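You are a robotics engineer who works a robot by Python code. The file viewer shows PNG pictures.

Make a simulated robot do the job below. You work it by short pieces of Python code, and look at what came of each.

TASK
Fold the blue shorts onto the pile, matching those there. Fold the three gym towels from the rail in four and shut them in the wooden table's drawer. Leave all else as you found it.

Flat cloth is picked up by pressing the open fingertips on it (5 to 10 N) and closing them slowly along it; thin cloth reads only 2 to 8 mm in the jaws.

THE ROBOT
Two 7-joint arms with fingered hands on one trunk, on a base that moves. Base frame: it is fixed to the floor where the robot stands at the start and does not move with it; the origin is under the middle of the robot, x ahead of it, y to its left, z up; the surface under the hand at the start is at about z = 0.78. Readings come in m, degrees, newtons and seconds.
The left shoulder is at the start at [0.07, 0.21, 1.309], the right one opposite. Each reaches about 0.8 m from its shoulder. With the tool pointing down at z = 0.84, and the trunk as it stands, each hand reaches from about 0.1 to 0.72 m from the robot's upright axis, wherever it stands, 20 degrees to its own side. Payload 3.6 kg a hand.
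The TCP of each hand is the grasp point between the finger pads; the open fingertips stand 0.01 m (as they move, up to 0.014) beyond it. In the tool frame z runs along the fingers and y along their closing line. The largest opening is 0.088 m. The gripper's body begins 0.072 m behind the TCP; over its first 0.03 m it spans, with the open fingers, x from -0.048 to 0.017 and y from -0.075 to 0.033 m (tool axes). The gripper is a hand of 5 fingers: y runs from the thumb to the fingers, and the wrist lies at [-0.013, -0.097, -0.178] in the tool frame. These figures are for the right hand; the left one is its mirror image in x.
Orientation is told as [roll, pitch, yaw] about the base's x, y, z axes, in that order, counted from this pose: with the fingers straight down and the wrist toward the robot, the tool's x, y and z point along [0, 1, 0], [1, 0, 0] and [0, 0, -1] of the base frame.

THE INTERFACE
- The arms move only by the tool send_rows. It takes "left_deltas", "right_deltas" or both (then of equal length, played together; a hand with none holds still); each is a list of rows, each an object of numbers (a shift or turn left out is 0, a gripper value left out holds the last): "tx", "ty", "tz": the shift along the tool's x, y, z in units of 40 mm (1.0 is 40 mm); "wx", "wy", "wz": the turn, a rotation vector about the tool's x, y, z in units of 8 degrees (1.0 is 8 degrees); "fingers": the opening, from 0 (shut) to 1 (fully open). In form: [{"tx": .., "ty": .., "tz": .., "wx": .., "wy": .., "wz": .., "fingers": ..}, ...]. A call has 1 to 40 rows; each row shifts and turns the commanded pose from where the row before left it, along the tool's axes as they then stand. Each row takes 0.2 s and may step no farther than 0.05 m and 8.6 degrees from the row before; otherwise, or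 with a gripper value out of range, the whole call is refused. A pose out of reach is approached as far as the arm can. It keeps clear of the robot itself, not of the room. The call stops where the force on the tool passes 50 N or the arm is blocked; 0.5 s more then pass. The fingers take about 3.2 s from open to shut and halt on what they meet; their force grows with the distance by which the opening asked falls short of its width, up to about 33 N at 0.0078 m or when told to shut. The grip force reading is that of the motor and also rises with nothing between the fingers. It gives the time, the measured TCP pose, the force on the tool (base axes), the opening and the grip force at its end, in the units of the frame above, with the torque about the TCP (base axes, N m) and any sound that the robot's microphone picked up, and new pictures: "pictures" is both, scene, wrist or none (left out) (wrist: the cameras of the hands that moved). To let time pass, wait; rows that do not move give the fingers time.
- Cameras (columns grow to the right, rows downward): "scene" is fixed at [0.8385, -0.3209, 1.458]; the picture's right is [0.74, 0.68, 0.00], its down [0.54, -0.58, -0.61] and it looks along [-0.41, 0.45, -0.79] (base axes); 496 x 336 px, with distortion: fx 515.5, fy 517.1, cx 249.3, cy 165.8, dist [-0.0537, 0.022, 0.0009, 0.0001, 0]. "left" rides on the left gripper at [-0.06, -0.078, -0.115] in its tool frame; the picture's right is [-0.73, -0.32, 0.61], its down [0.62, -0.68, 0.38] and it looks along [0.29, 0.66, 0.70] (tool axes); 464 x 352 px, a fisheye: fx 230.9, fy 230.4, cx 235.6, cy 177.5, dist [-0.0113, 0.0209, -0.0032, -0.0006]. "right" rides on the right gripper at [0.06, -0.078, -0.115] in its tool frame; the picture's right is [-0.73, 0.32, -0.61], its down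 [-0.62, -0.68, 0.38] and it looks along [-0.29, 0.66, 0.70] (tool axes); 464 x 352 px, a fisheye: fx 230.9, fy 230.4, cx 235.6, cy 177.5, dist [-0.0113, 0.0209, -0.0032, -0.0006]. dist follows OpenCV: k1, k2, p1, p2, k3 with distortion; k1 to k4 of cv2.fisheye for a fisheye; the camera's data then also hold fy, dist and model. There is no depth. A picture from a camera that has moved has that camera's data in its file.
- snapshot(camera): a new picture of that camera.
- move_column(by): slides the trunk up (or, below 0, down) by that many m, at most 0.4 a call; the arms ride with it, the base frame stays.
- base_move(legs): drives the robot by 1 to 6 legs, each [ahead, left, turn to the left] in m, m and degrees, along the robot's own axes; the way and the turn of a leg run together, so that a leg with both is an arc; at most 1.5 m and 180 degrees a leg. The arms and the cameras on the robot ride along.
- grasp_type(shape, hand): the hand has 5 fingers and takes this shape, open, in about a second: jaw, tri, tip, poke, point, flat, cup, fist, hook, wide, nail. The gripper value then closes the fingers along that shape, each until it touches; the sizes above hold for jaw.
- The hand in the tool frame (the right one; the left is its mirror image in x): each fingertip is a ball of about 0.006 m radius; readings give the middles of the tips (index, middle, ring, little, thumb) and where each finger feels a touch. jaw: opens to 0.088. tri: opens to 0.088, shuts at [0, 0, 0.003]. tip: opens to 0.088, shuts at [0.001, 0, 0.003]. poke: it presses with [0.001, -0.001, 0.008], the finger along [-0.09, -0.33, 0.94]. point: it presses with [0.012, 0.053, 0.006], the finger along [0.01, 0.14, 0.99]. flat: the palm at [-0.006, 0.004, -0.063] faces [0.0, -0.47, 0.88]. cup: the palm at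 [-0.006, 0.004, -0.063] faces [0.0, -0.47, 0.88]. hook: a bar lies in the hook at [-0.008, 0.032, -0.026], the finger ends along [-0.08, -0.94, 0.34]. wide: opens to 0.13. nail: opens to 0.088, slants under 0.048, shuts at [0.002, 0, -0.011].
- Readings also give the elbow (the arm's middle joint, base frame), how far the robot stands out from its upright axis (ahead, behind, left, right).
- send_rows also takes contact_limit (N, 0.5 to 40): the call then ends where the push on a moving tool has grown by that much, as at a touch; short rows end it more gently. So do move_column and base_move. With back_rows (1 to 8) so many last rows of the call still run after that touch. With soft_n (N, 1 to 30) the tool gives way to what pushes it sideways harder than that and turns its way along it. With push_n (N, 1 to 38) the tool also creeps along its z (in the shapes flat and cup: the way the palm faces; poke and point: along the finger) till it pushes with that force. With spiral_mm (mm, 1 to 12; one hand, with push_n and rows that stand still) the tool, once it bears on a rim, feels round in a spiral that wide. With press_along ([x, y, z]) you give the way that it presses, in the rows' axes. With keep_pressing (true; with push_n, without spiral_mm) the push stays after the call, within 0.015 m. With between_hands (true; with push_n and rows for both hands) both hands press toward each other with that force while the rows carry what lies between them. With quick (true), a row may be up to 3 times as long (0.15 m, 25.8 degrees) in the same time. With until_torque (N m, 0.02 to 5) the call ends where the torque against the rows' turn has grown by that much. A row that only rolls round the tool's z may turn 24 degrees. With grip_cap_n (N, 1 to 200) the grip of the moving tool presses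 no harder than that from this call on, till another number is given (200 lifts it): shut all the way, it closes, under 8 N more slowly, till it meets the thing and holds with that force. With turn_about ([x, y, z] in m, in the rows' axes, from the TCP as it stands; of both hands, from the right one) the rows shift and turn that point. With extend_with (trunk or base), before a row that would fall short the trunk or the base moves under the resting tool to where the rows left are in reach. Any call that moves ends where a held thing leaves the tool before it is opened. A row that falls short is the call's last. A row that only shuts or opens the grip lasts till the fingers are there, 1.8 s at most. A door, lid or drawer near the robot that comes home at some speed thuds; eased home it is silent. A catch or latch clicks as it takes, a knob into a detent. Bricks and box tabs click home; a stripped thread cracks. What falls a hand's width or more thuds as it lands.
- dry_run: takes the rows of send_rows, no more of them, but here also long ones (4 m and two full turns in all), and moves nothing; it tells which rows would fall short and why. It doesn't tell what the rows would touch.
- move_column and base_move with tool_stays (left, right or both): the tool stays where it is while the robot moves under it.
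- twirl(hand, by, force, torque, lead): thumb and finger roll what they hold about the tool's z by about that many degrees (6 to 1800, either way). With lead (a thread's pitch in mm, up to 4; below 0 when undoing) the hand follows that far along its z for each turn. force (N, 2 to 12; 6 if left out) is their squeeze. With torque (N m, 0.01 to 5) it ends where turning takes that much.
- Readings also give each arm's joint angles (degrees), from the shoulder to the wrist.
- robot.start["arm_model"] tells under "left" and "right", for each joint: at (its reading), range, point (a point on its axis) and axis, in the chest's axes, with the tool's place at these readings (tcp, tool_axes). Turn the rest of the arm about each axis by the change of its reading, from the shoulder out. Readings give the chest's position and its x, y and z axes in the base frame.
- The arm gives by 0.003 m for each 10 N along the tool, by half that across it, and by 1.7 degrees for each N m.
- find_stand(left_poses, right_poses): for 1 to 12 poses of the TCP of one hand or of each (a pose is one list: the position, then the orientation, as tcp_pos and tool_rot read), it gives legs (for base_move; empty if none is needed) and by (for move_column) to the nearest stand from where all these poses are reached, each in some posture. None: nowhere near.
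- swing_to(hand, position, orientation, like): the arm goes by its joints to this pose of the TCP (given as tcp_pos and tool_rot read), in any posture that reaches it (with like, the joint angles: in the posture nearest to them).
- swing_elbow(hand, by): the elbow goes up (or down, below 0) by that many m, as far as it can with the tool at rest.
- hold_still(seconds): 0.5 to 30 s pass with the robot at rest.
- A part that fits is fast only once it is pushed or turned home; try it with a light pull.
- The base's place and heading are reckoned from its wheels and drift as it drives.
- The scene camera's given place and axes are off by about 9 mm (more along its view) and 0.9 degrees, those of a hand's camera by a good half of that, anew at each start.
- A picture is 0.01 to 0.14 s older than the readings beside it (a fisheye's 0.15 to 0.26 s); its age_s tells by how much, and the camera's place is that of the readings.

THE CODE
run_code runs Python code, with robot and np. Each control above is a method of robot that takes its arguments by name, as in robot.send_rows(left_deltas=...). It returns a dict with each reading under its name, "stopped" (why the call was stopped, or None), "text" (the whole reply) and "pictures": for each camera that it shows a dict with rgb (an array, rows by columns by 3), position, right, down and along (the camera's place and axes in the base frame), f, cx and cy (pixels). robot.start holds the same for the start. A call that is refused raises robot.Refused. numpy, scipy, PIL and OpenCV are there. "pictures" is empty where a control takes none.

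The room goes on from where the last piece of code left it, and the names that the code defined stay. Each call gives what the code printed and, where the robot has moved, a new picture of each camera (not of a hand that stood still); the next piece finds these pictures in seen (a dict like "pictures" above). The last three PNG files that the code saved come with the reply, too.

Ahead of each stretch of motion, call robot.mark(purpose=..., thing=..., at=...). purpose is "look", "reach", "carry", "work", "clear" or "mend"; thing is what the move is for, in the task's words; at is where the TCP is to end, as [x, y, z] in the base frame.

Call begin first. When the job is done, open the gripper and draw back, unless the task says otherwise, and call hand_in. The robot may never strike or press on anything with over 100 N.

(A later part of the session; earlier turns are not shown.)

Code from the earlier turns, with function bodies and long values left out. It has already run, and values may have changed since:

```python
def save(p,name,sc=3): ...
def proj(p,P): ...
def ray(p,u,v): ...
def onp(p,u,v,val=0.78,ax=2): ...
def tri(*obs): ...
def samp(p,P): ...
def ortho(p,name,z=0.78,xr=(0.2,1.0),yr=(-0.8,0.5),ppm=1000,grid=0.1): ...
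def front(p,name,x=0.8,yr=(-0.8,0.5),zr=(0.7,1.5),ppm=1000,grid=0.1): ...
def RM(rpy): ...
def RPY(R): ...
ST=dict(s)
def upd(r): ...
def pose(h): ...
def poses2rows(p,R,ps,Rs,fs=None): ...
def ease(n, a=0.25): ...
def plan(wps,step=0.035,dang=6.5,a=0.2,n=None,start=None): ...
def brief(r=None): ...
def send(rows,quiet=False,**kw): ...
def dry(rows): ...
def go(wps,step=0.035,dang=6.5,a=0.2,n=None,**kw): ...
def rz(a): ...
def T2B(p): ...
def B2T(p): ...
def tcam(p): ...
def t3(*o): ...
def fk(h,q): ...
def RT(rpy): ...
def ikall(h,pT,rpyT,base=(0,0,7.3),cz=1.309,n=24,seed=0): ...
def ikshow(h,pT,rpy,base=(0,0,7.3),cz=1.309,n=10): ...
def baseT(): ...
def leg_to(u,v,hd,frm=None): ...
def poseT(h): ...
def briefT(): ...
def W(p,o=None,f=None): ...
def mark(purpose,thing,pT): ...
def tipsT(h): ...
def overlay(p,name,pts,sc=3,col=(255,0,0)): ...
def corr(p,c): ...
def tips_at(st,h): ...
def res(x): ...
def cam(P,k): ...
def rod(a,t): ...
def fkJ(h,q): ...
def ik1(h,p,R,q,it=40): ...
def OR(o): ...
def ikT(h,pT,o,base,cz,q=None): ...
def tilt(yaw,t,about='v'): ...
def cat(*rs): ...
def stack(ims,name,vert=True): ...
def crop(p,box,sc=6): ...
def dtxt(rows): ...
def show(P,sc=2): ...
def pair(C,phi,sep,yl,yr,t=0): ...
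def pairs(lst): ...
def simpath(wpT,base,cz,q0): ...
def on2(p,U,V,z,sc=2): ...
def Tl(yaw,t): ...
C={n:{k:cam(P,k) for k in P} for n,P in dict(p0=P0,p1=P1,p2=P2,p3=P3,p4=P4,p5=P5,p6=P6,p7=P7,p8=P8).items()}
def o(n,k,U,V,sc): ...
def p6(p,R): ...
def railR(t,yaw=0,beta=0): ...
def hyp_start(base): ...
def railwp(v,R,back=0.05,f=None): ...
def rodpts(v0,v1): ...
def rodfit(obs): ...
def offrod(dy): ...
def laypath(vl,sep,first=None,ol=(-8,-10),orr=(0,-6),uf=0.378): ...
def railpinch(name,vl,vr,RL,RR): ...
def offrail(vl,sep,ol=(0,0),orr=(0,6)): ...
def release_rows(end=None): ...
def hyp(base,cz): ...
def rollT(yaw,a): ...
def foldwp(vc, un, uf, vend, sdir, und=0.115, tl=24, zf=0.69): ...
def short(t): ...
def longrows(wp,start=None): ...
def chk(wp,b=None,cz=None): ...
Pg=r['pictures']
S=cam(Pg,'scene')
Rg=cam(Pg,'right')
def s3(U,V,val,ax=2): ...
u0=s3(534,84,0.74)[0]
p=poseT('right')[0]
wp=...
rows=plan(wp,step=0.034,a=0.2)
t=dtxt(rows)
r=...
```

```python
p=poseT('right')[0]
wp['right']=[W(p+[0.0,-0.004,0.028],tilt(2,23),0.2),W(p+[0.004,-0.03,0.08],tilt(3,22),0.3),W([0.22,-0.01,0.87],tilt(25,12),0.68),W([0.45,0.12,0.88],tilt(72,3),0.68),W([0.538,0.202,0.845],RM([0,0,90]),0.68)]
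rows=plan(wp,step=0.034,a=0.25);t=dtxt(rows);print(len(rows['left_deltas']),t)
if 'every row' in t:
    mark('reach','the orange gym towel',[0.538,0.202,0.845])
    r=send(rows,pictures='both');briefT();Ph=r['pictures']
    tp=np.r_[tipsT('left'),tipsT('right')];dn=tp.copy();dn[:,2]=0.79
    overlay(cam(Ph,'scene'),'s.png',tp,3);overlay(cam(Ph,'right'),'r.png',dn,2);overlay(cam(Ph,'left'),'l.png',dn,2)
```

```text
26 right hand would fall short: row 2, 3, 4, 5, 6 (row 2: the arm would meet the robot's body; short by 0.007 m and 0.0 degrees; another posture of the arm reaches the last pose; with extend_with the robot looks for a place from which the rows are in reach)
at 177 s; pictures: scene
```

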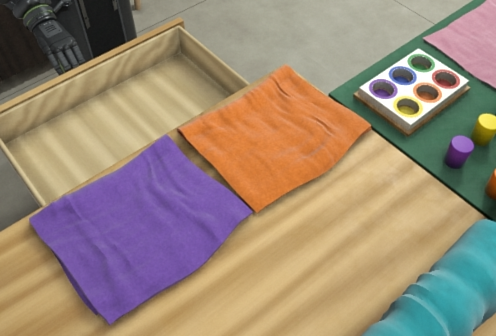

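```python
p=poseT('right')[0]
for yaw,beta,t1,dv in[(8,0,23,0),(2,8,23,0),(6,8,23,-0.01),(2,0,16,0),(8,6,18,-0.01),(0,-8,23,0)]:
    w={'right':[W(p+[0.0,dv/3,0.028],railR((23+t1)/2,yaw,beta),0.2),W(p+[0.004,dv-0.01,0.08],railR(t1,yaw*1.8,beta*1.8),0.3),W([0.22,-0.01,0.87],tilt(30,12),0.68),W([0.45,0.12,0.88],tilt(72,3),0.68),W([0.538,0.202,0.845],RM([0,0,90]),0.68)]}
    print(yaw,beta,t1,dv,short(dtxt(plan(w,step=0.034,a=0.25))))
```

```text
8 0 23 0 right: row 1, 2, 3, 4, 5 (row 1: the arm would meet the robot's body; short by 0.003 m and 0.0 degrees
2 8 23 0 right: row 2, 3, 4, 5, 26 (row 2: the arm would meet the robot's body; short by 0.004 m and 1.0 degrees
6 8 23 -0.01 right: row 2, 3, 4, 5, 6 (row 2: the arm would meet the robot's body; short by 0.005 m and 2.0 degrees
2 0 16 0 right: row 9, 10 (row 9: joint 4 at its end (1 is at the shoulder); short by 0.008 m and 1.0 degrees
8 6 18 -0.01 right: row 2, 3, 4, 5, 6 (row 2: the arm would meet the robot's body; short by 0.004 m and 2.0 degrees
0 -8 23 0 right: row 2, 3, 4 (row 2: the arm would meet the robot's body; short by 0.008 m and 2.0 degrees
at 177 s; pictures: scene
```

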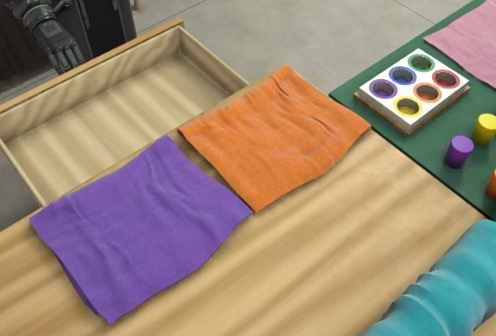

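```python
wp['right']=[W(p+[0.0,0,0.028],railR(20,2),0.18),W(p+[0.004,-0.01,0.078],railR(16,3.6),0.25),W([0.22,0.0,0.825],tilt(30,10),0.68),W([0.36,0.07,0.865],tilt(58,5),0.68),W([0.538,0.202,0.845],RM([0,0,90]),0.68)]
rows=plan(wp,step=0.032,a=0.25);t=dtxt(rows);print(len(rows['left_deltas']),t)
if 'every row' in t:
    mark('reach','the orange gym towel',[0.538,0.202,0.845])
    r=send(rows,pictures='both');briefT();Ph=r['pictures']
    tp=np.r_[tipsT('left'),tipsT('right')];dn=tp.copy();dn[:,2]=0.79
    overlay(cam(Ph,'scene'),'s.png',tp,3);overlay(cam(Ph,'right'),'r.png',dn,2);overlay(cam(Ph,'left'),'l.png',dn,2)
```

```text
28 every row is in reach
t 184.2 stopped: None base [-0.0621, 0.2149, 6.0] chest z 1.2377
  left [0.4195, 0.149, 0.843] [-0.1, 0.0, -97.1] F [0.0, 0.0, 0.3] w 0.0861 gf 0.0 J [61.7, 6.0, -86.8, 64.9, 94.4, -53.3, -55.2] el [0.256, 0.46, 1.093]
  right [0.5587, 0.1203, 0.8467] [1.2, -2.0, 81.7] F [0.1, 0.6, -0.2] w 0.0881 gf 0.0 J [54.1, 24.4, -54.0, 48.4, 91.0, -65.4, -70.3] el [0.283, -0.069, 1.082]
  | left joints allow a turn about the tool's z of: [40.0, -100.0]
  | right joints allow a turn about the tool's z of: [110.0, -10.0]
  T base [-0.089  0.205 13.3  ] out [0.66, 0.27, 0.28, 0.39]
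  T left [0.3972 0.2011 0.843 ] [ -0.1   0.  -89.8] elbow [0.195 0.489 1.093]
  T right [0.5389 0.1903 0.8467] [ 1.2 -2.  89. ] elbow [ 0.289 -0.032  1.082]
at 184 s; pictures: scene, right, left, s.png, r.png, l.png
```

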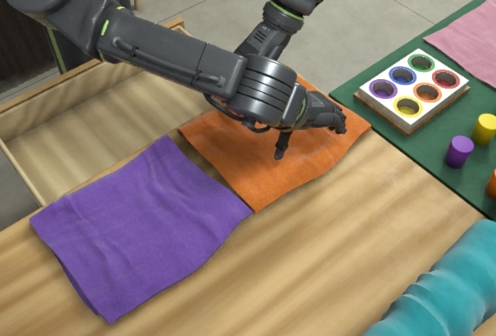

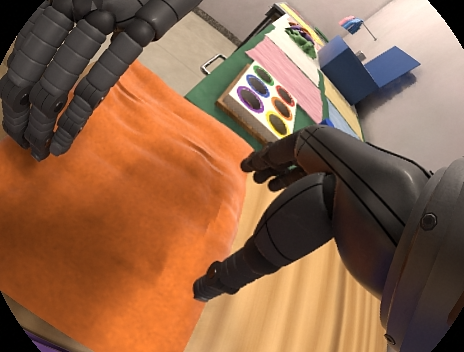

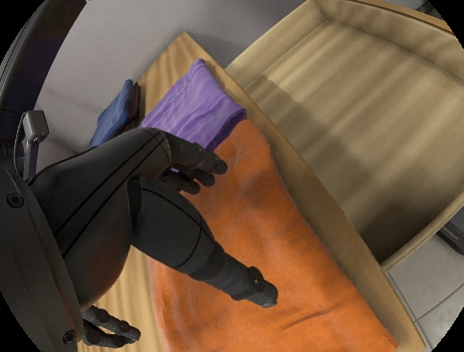

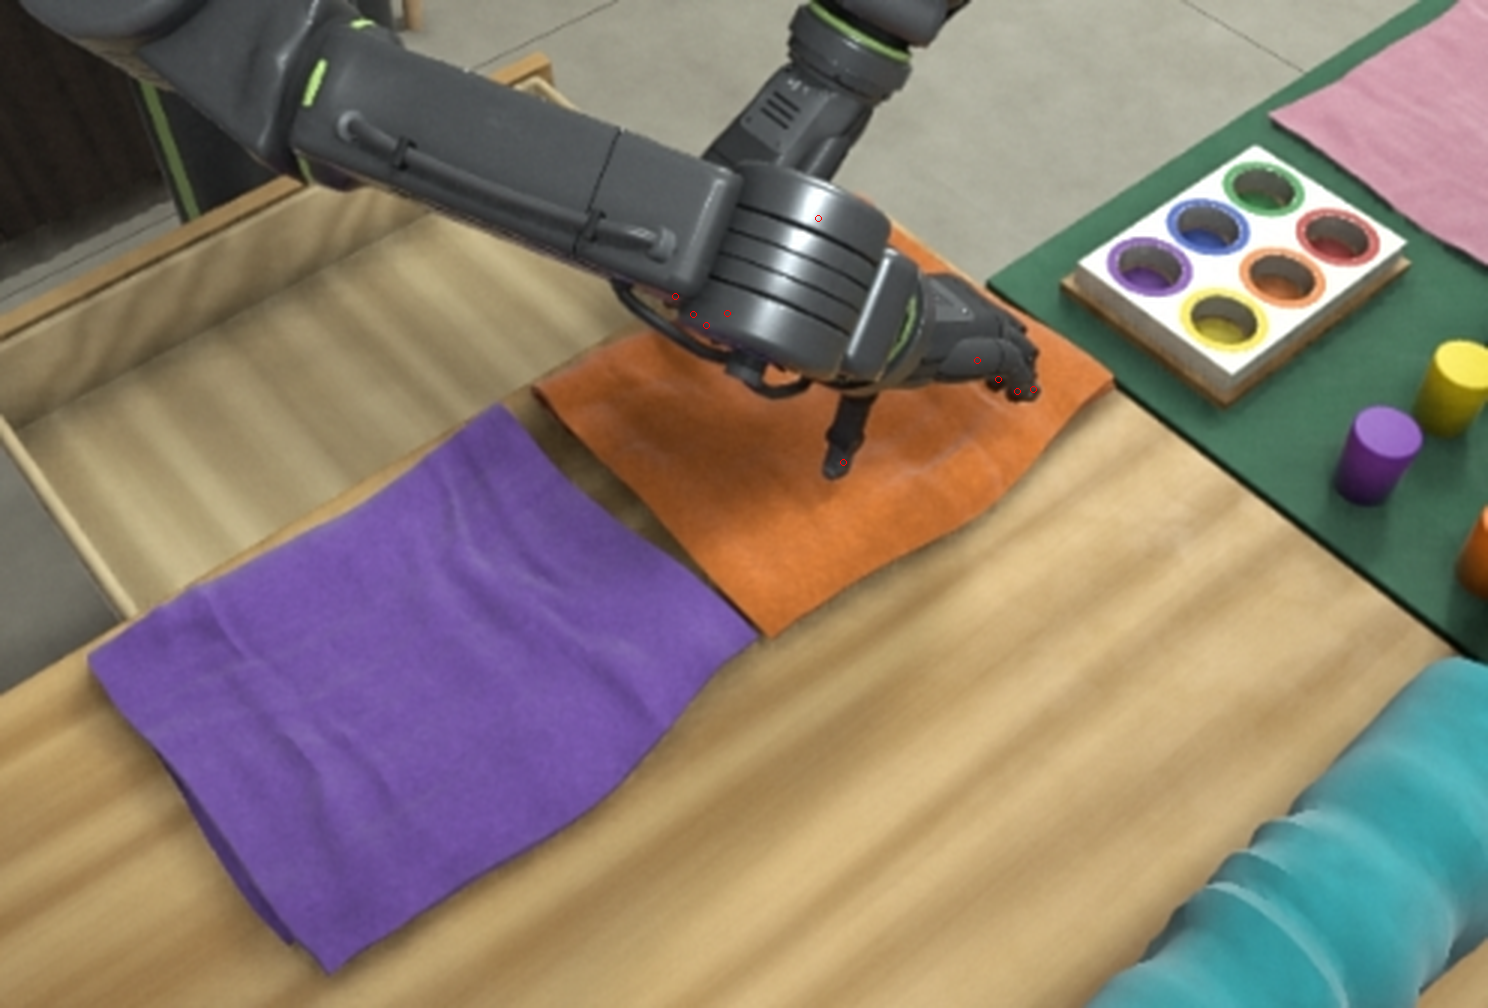

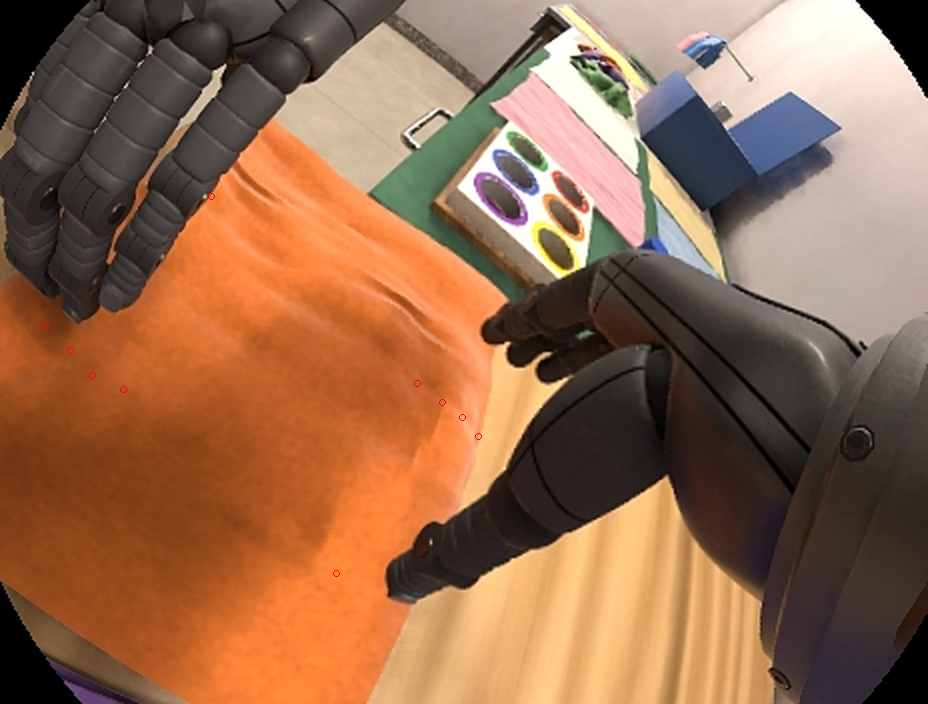

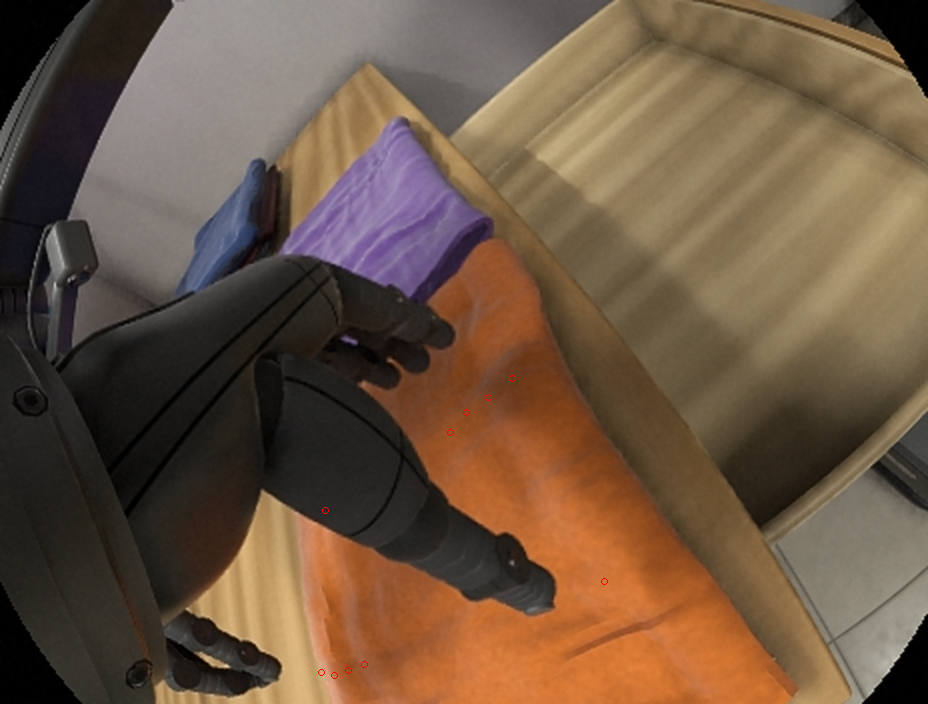

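```python
def tablepinch(name,un,uf,vn,vf):
    wp={'left':[W([un,vn,0.80],RM([0,0,-90]))],'right':[W([uf,vf,0.80],RM([0,0,90]))]}
    deep={h:[(wp[h][0][0]-[0,0,0.008],wp[h][0][1],None)] for h in wp}
    t=dtxt(plan(deep,step=0.012));print(t)
    if 'every row' not in t: return None
    mark('reach',name,[uf,vf,0.793])
    r=go(wp,step=0.012,quiet=True);briefT()
    N=16;k=0.68 if ST['right_shape']=='wide' else 1
    Lr=[{}]*3+[{'fingers':1-i/N} for i in range(1,N+1)]+[{'fingers':0}]
    Rw=[{}]*3+[{'fingers':k*(1-i/N)} for i in range(1,N+1)]+[{'fingers':0}]
    r=send({'left_deltas':Lr,'right_deltas':Rw},push_n=9,grip_cap_n=25,pictures='both');briefT();show(r['pictures'],2);return r
r=tablepinch('the orange gym towel',0.396,0.538,0.2,0.202)
```

```text
every row is in reach
  T base [-0.089  0.205 13.3  ] out [0.66, 0.27, 0.27, 0.35]
  T left [0.3961 0.2002 0.8001] [ -0.2  -0.  -90.3] elbow [0.19  0.469 1.076]
  T right [0.538  0.2017 0.7997] [-0.1 -0.1 90. ] elbow [0.289 0.004 1.074]
t 196.1 stopped: None base [-0.0621, 0.215, 6.0] chest z 1.2371
  left [0.417, 0.1484, 0.7942] [0.0, -0.3, -97.6] F [0.2, -0.7, 8.8] w 0.0112 gf 24.9 J [57.2, 1.9, -87.1, 54.0, 96.8, -51.3, -65.0] el [0.246, 0.436, 1.072]
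  right [0.559, 0.1338, 0.7946] [-0.2, -0.3, 82.8] F [-1.9, 1.8, 10.2] w 0.0122 gf 25.6 J [54.5, 15.0, -53.2, 30.7, 89.8, -62.1, -82.1] el [0.29, -0.02, 1.076]
  | left_mean force: [0.56, -0.47, 8.24]
  | right_mean force: [-0.09, 0.72, 8.5]
  | left joints allow a turn about the tool's z of: [20.0, -20.0]
  | right joints allow a turn about the tool's z of: [70.0, 0.0]
  T base [-0.089  0.205 13.3  ] out [0.66, 0.27, 0.27, 0.34]
  T left [0.3948 0.2002 0.7942] [  0.   -0.3 -90.3] elbow [0.189 0.464 1.072]
  T right [0.5375 0.2037 0.7946] [-0.2 -0.3 90.1] elbow [0.29  0.017 1.076]
at 196 s; pictures: scene, right, left, r.png, l.png, s.png
```

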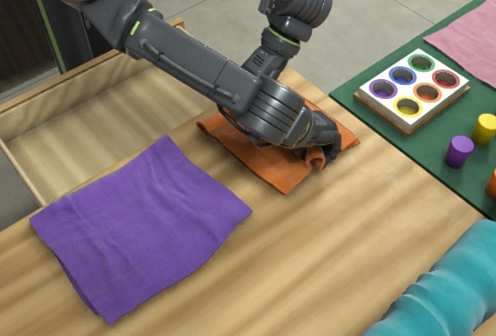

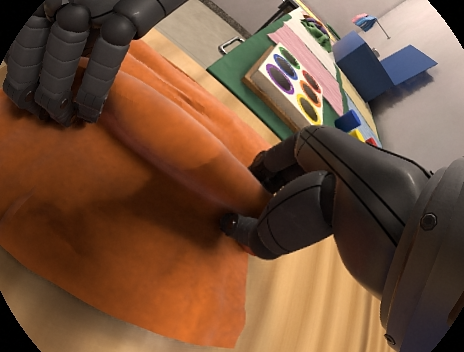

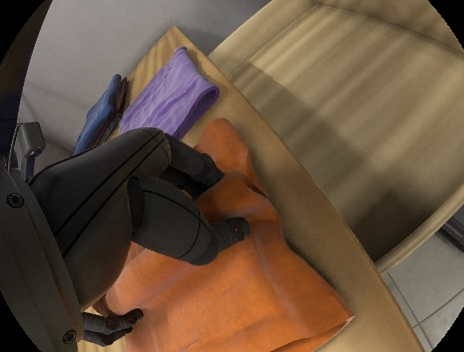

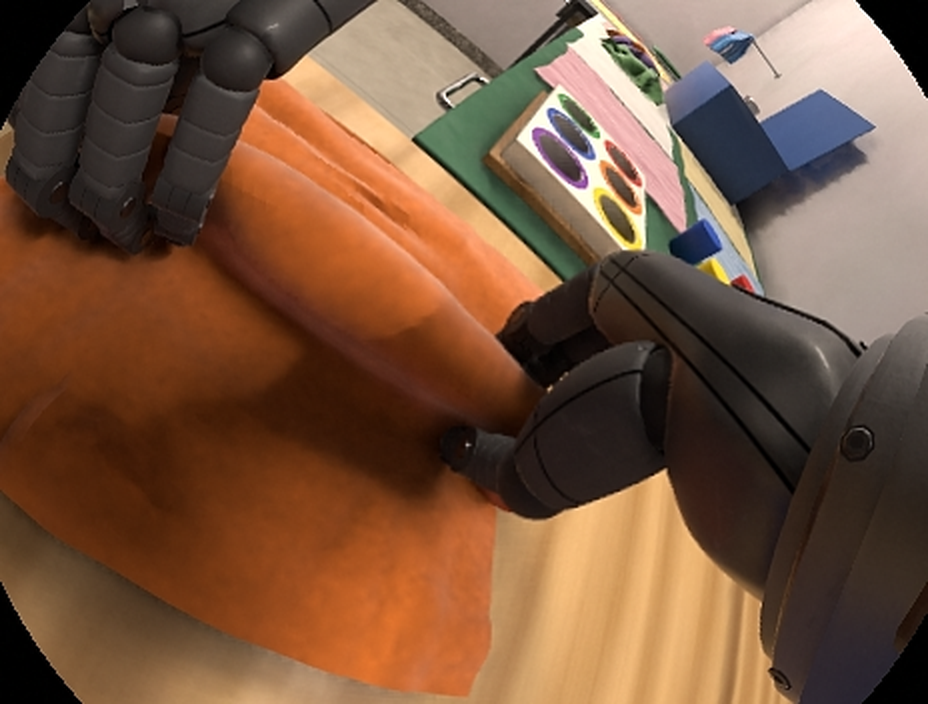

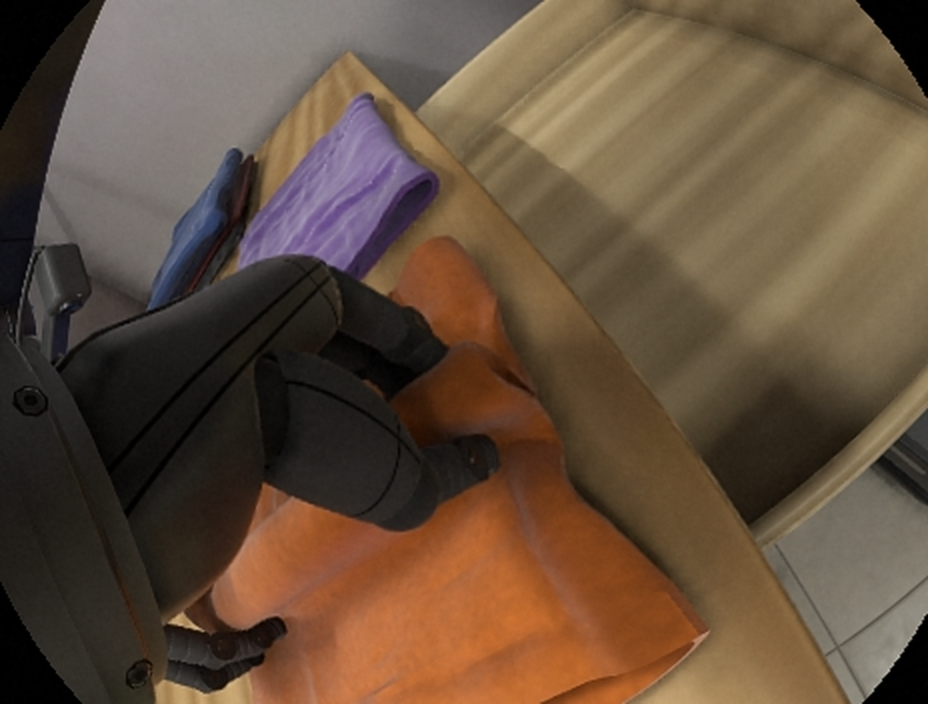

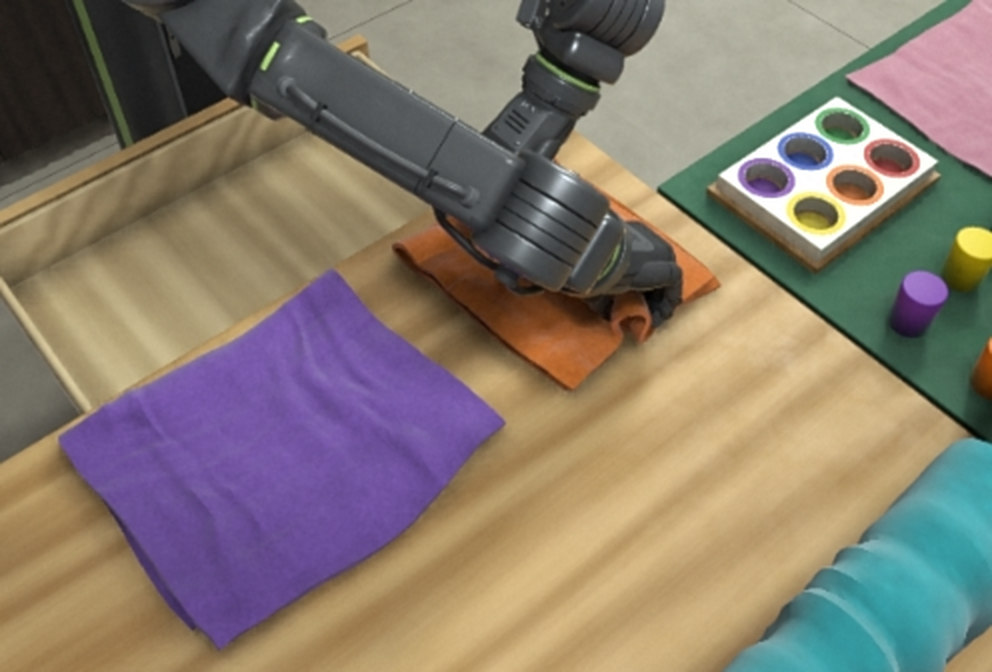

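```python
def pairv(lst,sep): return {'left':[W([u,v,z],rollT(-90,t)) for u,v,z,t in lst],'right':[W([u+sep,v,z],rollT(90,t)) for u,v,z,t in lst]}
sep=0.143
wp=pairv([(0.39,0.201,0.86,0),(0.35,0.203,0.90,5),(0.20,0.208,0.895,18),(0.135,0.21,0.84,26)],sep)
wp2=pairv([(0.135,0.21,0.775,28),(0.135,0.185,0.735,28),(0.135,0.165,0.712,28),(0.135,0.125,0.74,28),(0.15,0.1,0.82,15)],sep)
rows=plan(wp,step=0.022,a=0.3);t=dtxt(rows);print(len(rows['left_deltas']),t);print(chk({h:wp[h]+wp2[h] for h in wp}))
if 'every row' in t:
    mark('carry','the orange gym towel',[0.278,0.21,0.84])
    r=send(rows,pictures='both');briefT();Pi=r['pictures'];show(Pi,3)
```

```text
21 every row is in reach
ok
t 201.5 stopped: None base [-0.0621, 0.2149, 6.0] chest z 1.2371
  left [0.1621, 0.1902, 0.8369] [-0.4, 26.5, -97.4] F [1.3, 0.8, 1.3] w 0.0066 gf 24.9 J [64.9, 7.8, -111.4, 118.0, 53.7, -71.6, 14.9] el [0.257, 0.472, 1.097]
  right [0.3025, 0.1718, 0.8356] [0.4, -25.6, 82.3] F [-1.4, 0.5, -0.2] w 0.0043 gf 25.0 J [9.7, 50.3, -47.4, 111.2, 95.5, -32.6, -64.9] el [0.107, -0.205, 1.031]
  | left joints allow a turn about the tool's z of: [90.0, -50.0]
  | right joints allow a turn about the tool's z of: [10.0, -200.0]
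  T base [-0.089  0.205 13.3  ] out [0.42, 0.27, 0.3, 0.51]
  T left [0.1366 0.2093 0.8369] [ -0.4  26.5 -90.1] elbow [0.195 0.501 1.097]
  T right [0.2782 0.2088 0.8356] [  0.4 -25.6  89.6] elbow [ 0.132 -0.19   1.031]
at 202 s; pictures: scene, right, left, r.png, l.png, s.png
```

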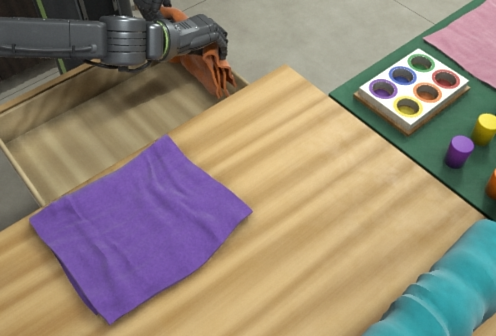

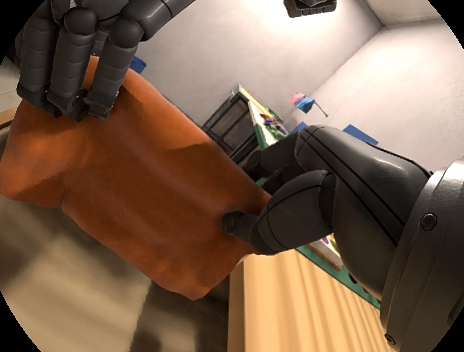

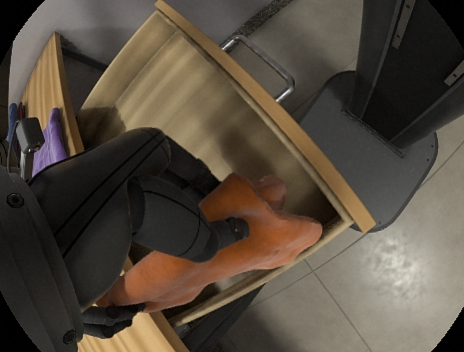

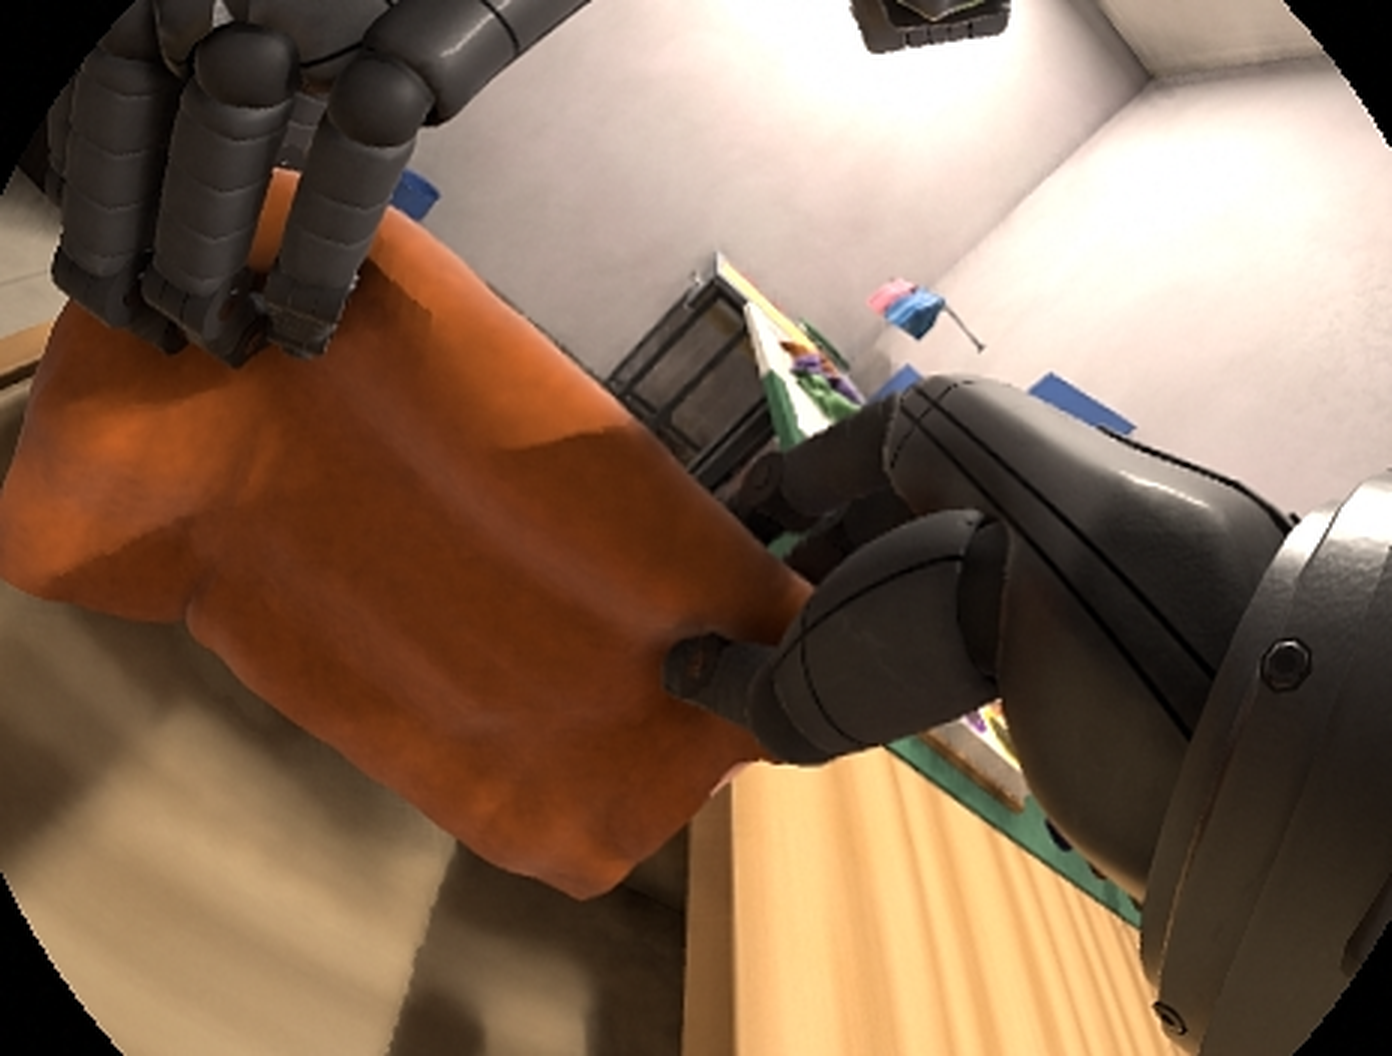

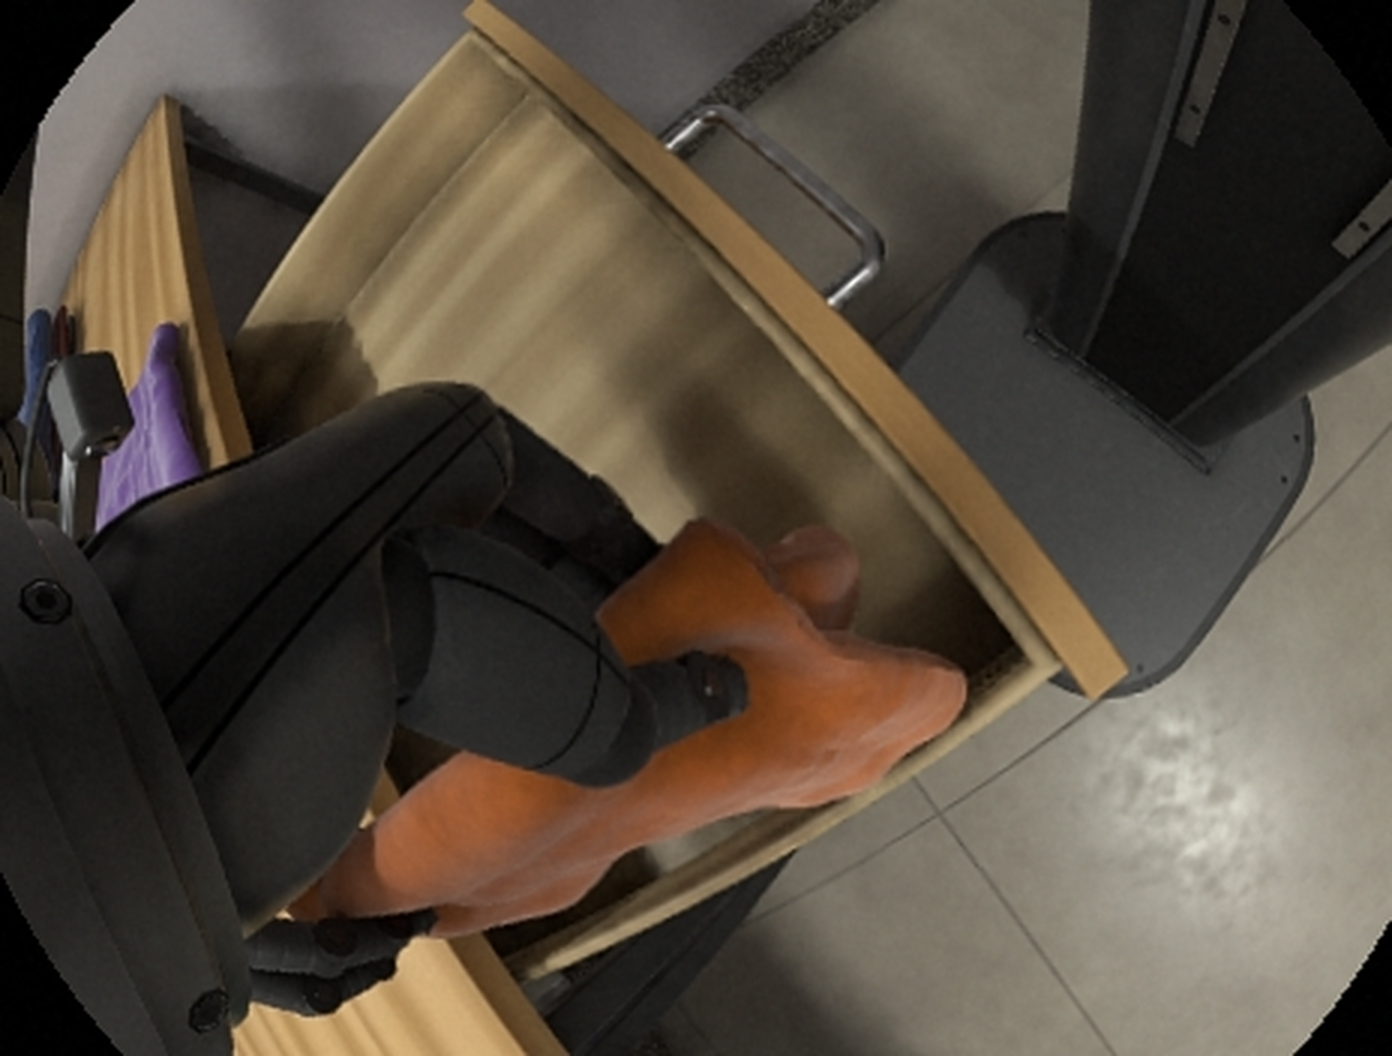

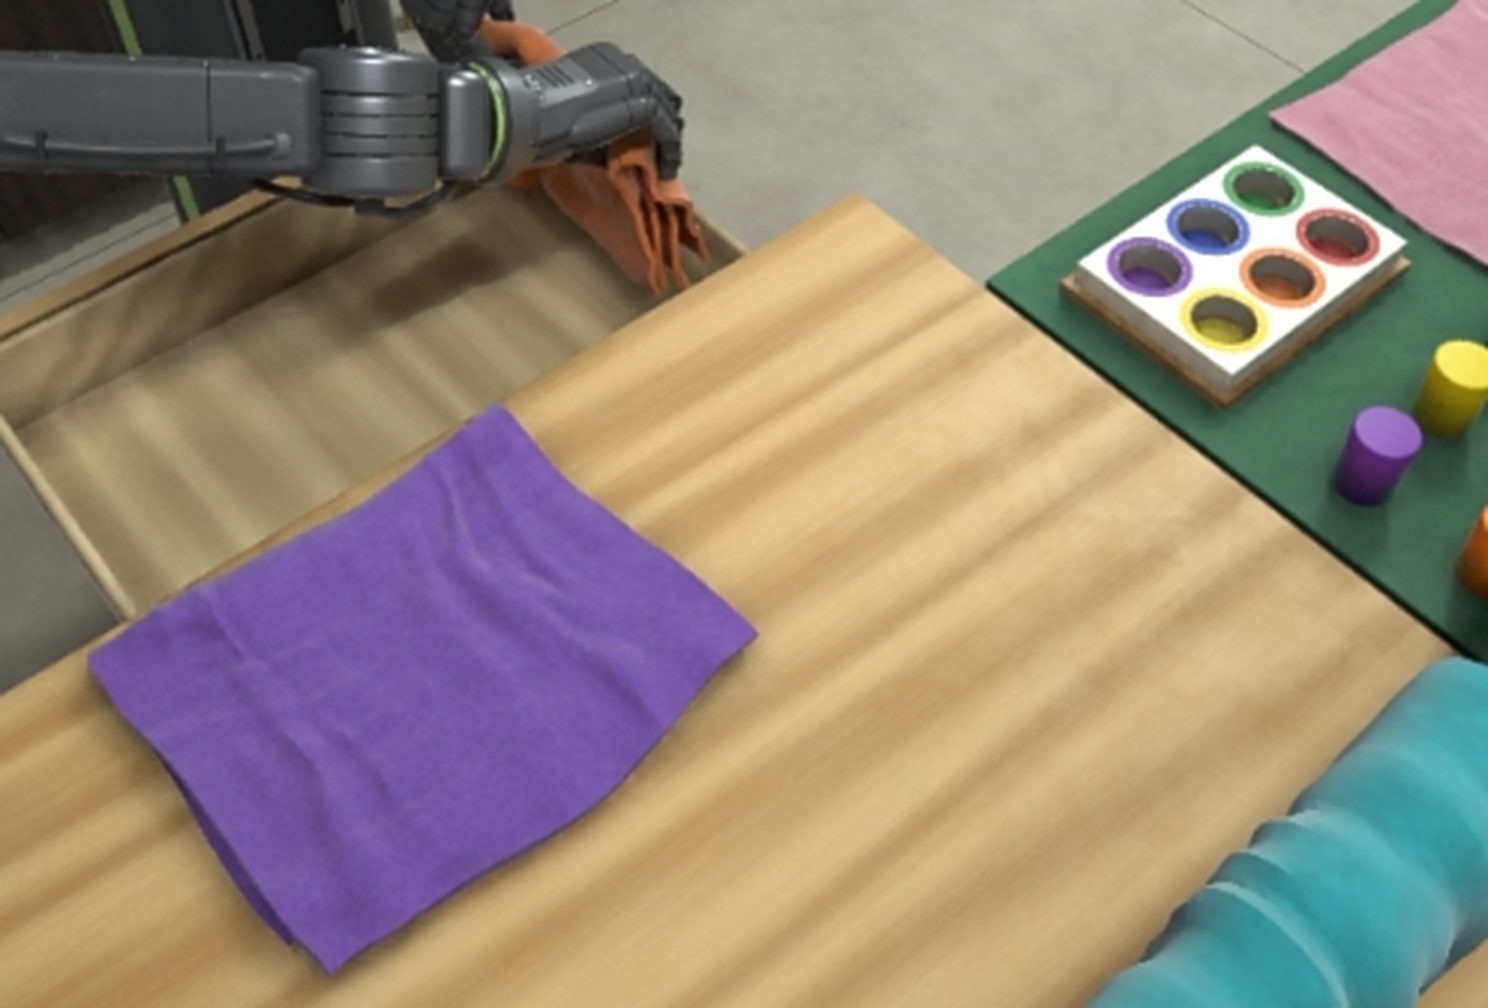

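```python
C['pi']={k:cam(Pi,k) for k in Pi};C['ph']={k:cam(Ph,k) for k in Ph};C['pg']={k:cam(Pg,k) for k in Pg}
print('top inner FL',tri(o('pi','left',1030,668,3),o('pg','scene',534,84,3)))
print('floor FR',tri(o('pi','left',530,95,3),o('ph','left',655,42,2)))
print('top inner FR',tri(o('pi','left',478,35,3),o('ph','left',624,0,2)))
print('far leading tip',tri(o('pi','right',585,898,3),o('pi','scene',657,292,3)))
print('near leading tip',tri(o('pi','right',20,590,3),o('pi','left',830,550,3)))
for z in(0.75,0.765): print('near trailing tip',on2(C['pi']['left'],962,690,z,3),'near leading',on2(C['pi']['left'],840,535,z,3),'far trailing',on2(C['pi']['scene'],708,258,z,3))
```

```text
top inner FL (array([0.0865, 0.2631, 0.7454]), [0.001, 0.001])
floor FR (array([ 0.0899, -0.1594,  0.6826]), [0.001, 0.001])
top inner FR (array([ 0.0829, -0.1876,  0.7315]), [0.0015, 0.0015])
far leading tip (array([0.3107, 0.198 , 0.7512]), [0.0002, 0.0002])
near leading tip (array([0.1222, 0.1898, 0.7179]), [0.0017, 0.0017])
near trailing tip [0.108 0.256 0.75 ] near leading [0.11  0.192 0.75 ] far trailing [0.307 0.242 0.75 ]
near trailing tip [0.106 0.254 0.765] near leading [0.107 0.194 0.765] far trailing [0.319 0.233 0.765]
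at 202 s; pictures: none, as the robot has not moved
```

```python
def pairv2(lst,sep): return {'left':[W([u,v,z],rollT(-90,tl)) for u,v,z,tl,tr in lst],'right':[W([u+sep,v,z],rollT(90,tr)) for u,v,z,tl,tr in lst]}
wp=pairv2([(0.131,0.205,0.80,32,29),(0.131,0.208,0.774,36,30),(0.131,0.182,0.761,36,30),(0.131,0.153,0.738,36,30),(0.131,0.127,0.714,36,29)],0.143)
rows=plan(wp,step=0.01,a=0.2);t=dtxt(rows);print(len(rows['left_deltas']),t)
if 'every row' in t:
    mark('carry','the orange gym towel',[0.274,0.127,0.714])
    r=send(rows,pictures='both');briefT();Pj=r['pictures'];show(Pj,3)
```

```text
20 every row is in reach
t 206.7 stopped: None base [-0.0621, 0.2149, 6.0] chest z 1.2378
  left [0.1461, 0.1092, 0.7143] [0.3, 35.6, -97.1] F [1.2, 1.1, 2.2] w 0.0063 gf 24.5 J [35.7, -9.7, -105.3, 78.4, 37.2, -78.1, -2.2] el [0.16, 0.367, 0.992]
  right [0.2881, 0.091, 0.714] [-0.1, -29.3, 82.8] F [-2.3, 1.0, -0.2] w 0.0043 gf 25.9 J [-2.8, 40.8, -34.3, 81.2, 121.4, -48.5, -111.7] el [0.0601, -0.175, 0.994]
  | left joints allow a turn about the tool's z of: [10.0, -30.0]
  | right joints allow a turn about the tool's z of: [60.0, -200.0]
  T base [-0.089  0.205 13.3  ] out [0.38, 0.27, 0.27, 0.48]
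  T left [0.131  0.1269 0.7143] [  0.3  35.6 -89.8] elbow [0.112 0.384 0.992]
  T right [0.2742 0.1269 0.714 ] [ -0.1 -29.3  90.1] elbow [ 0.082 -0.166  0.994]
at 207 s; pictures: scene, right, left, r.png, l.png, s.png
```

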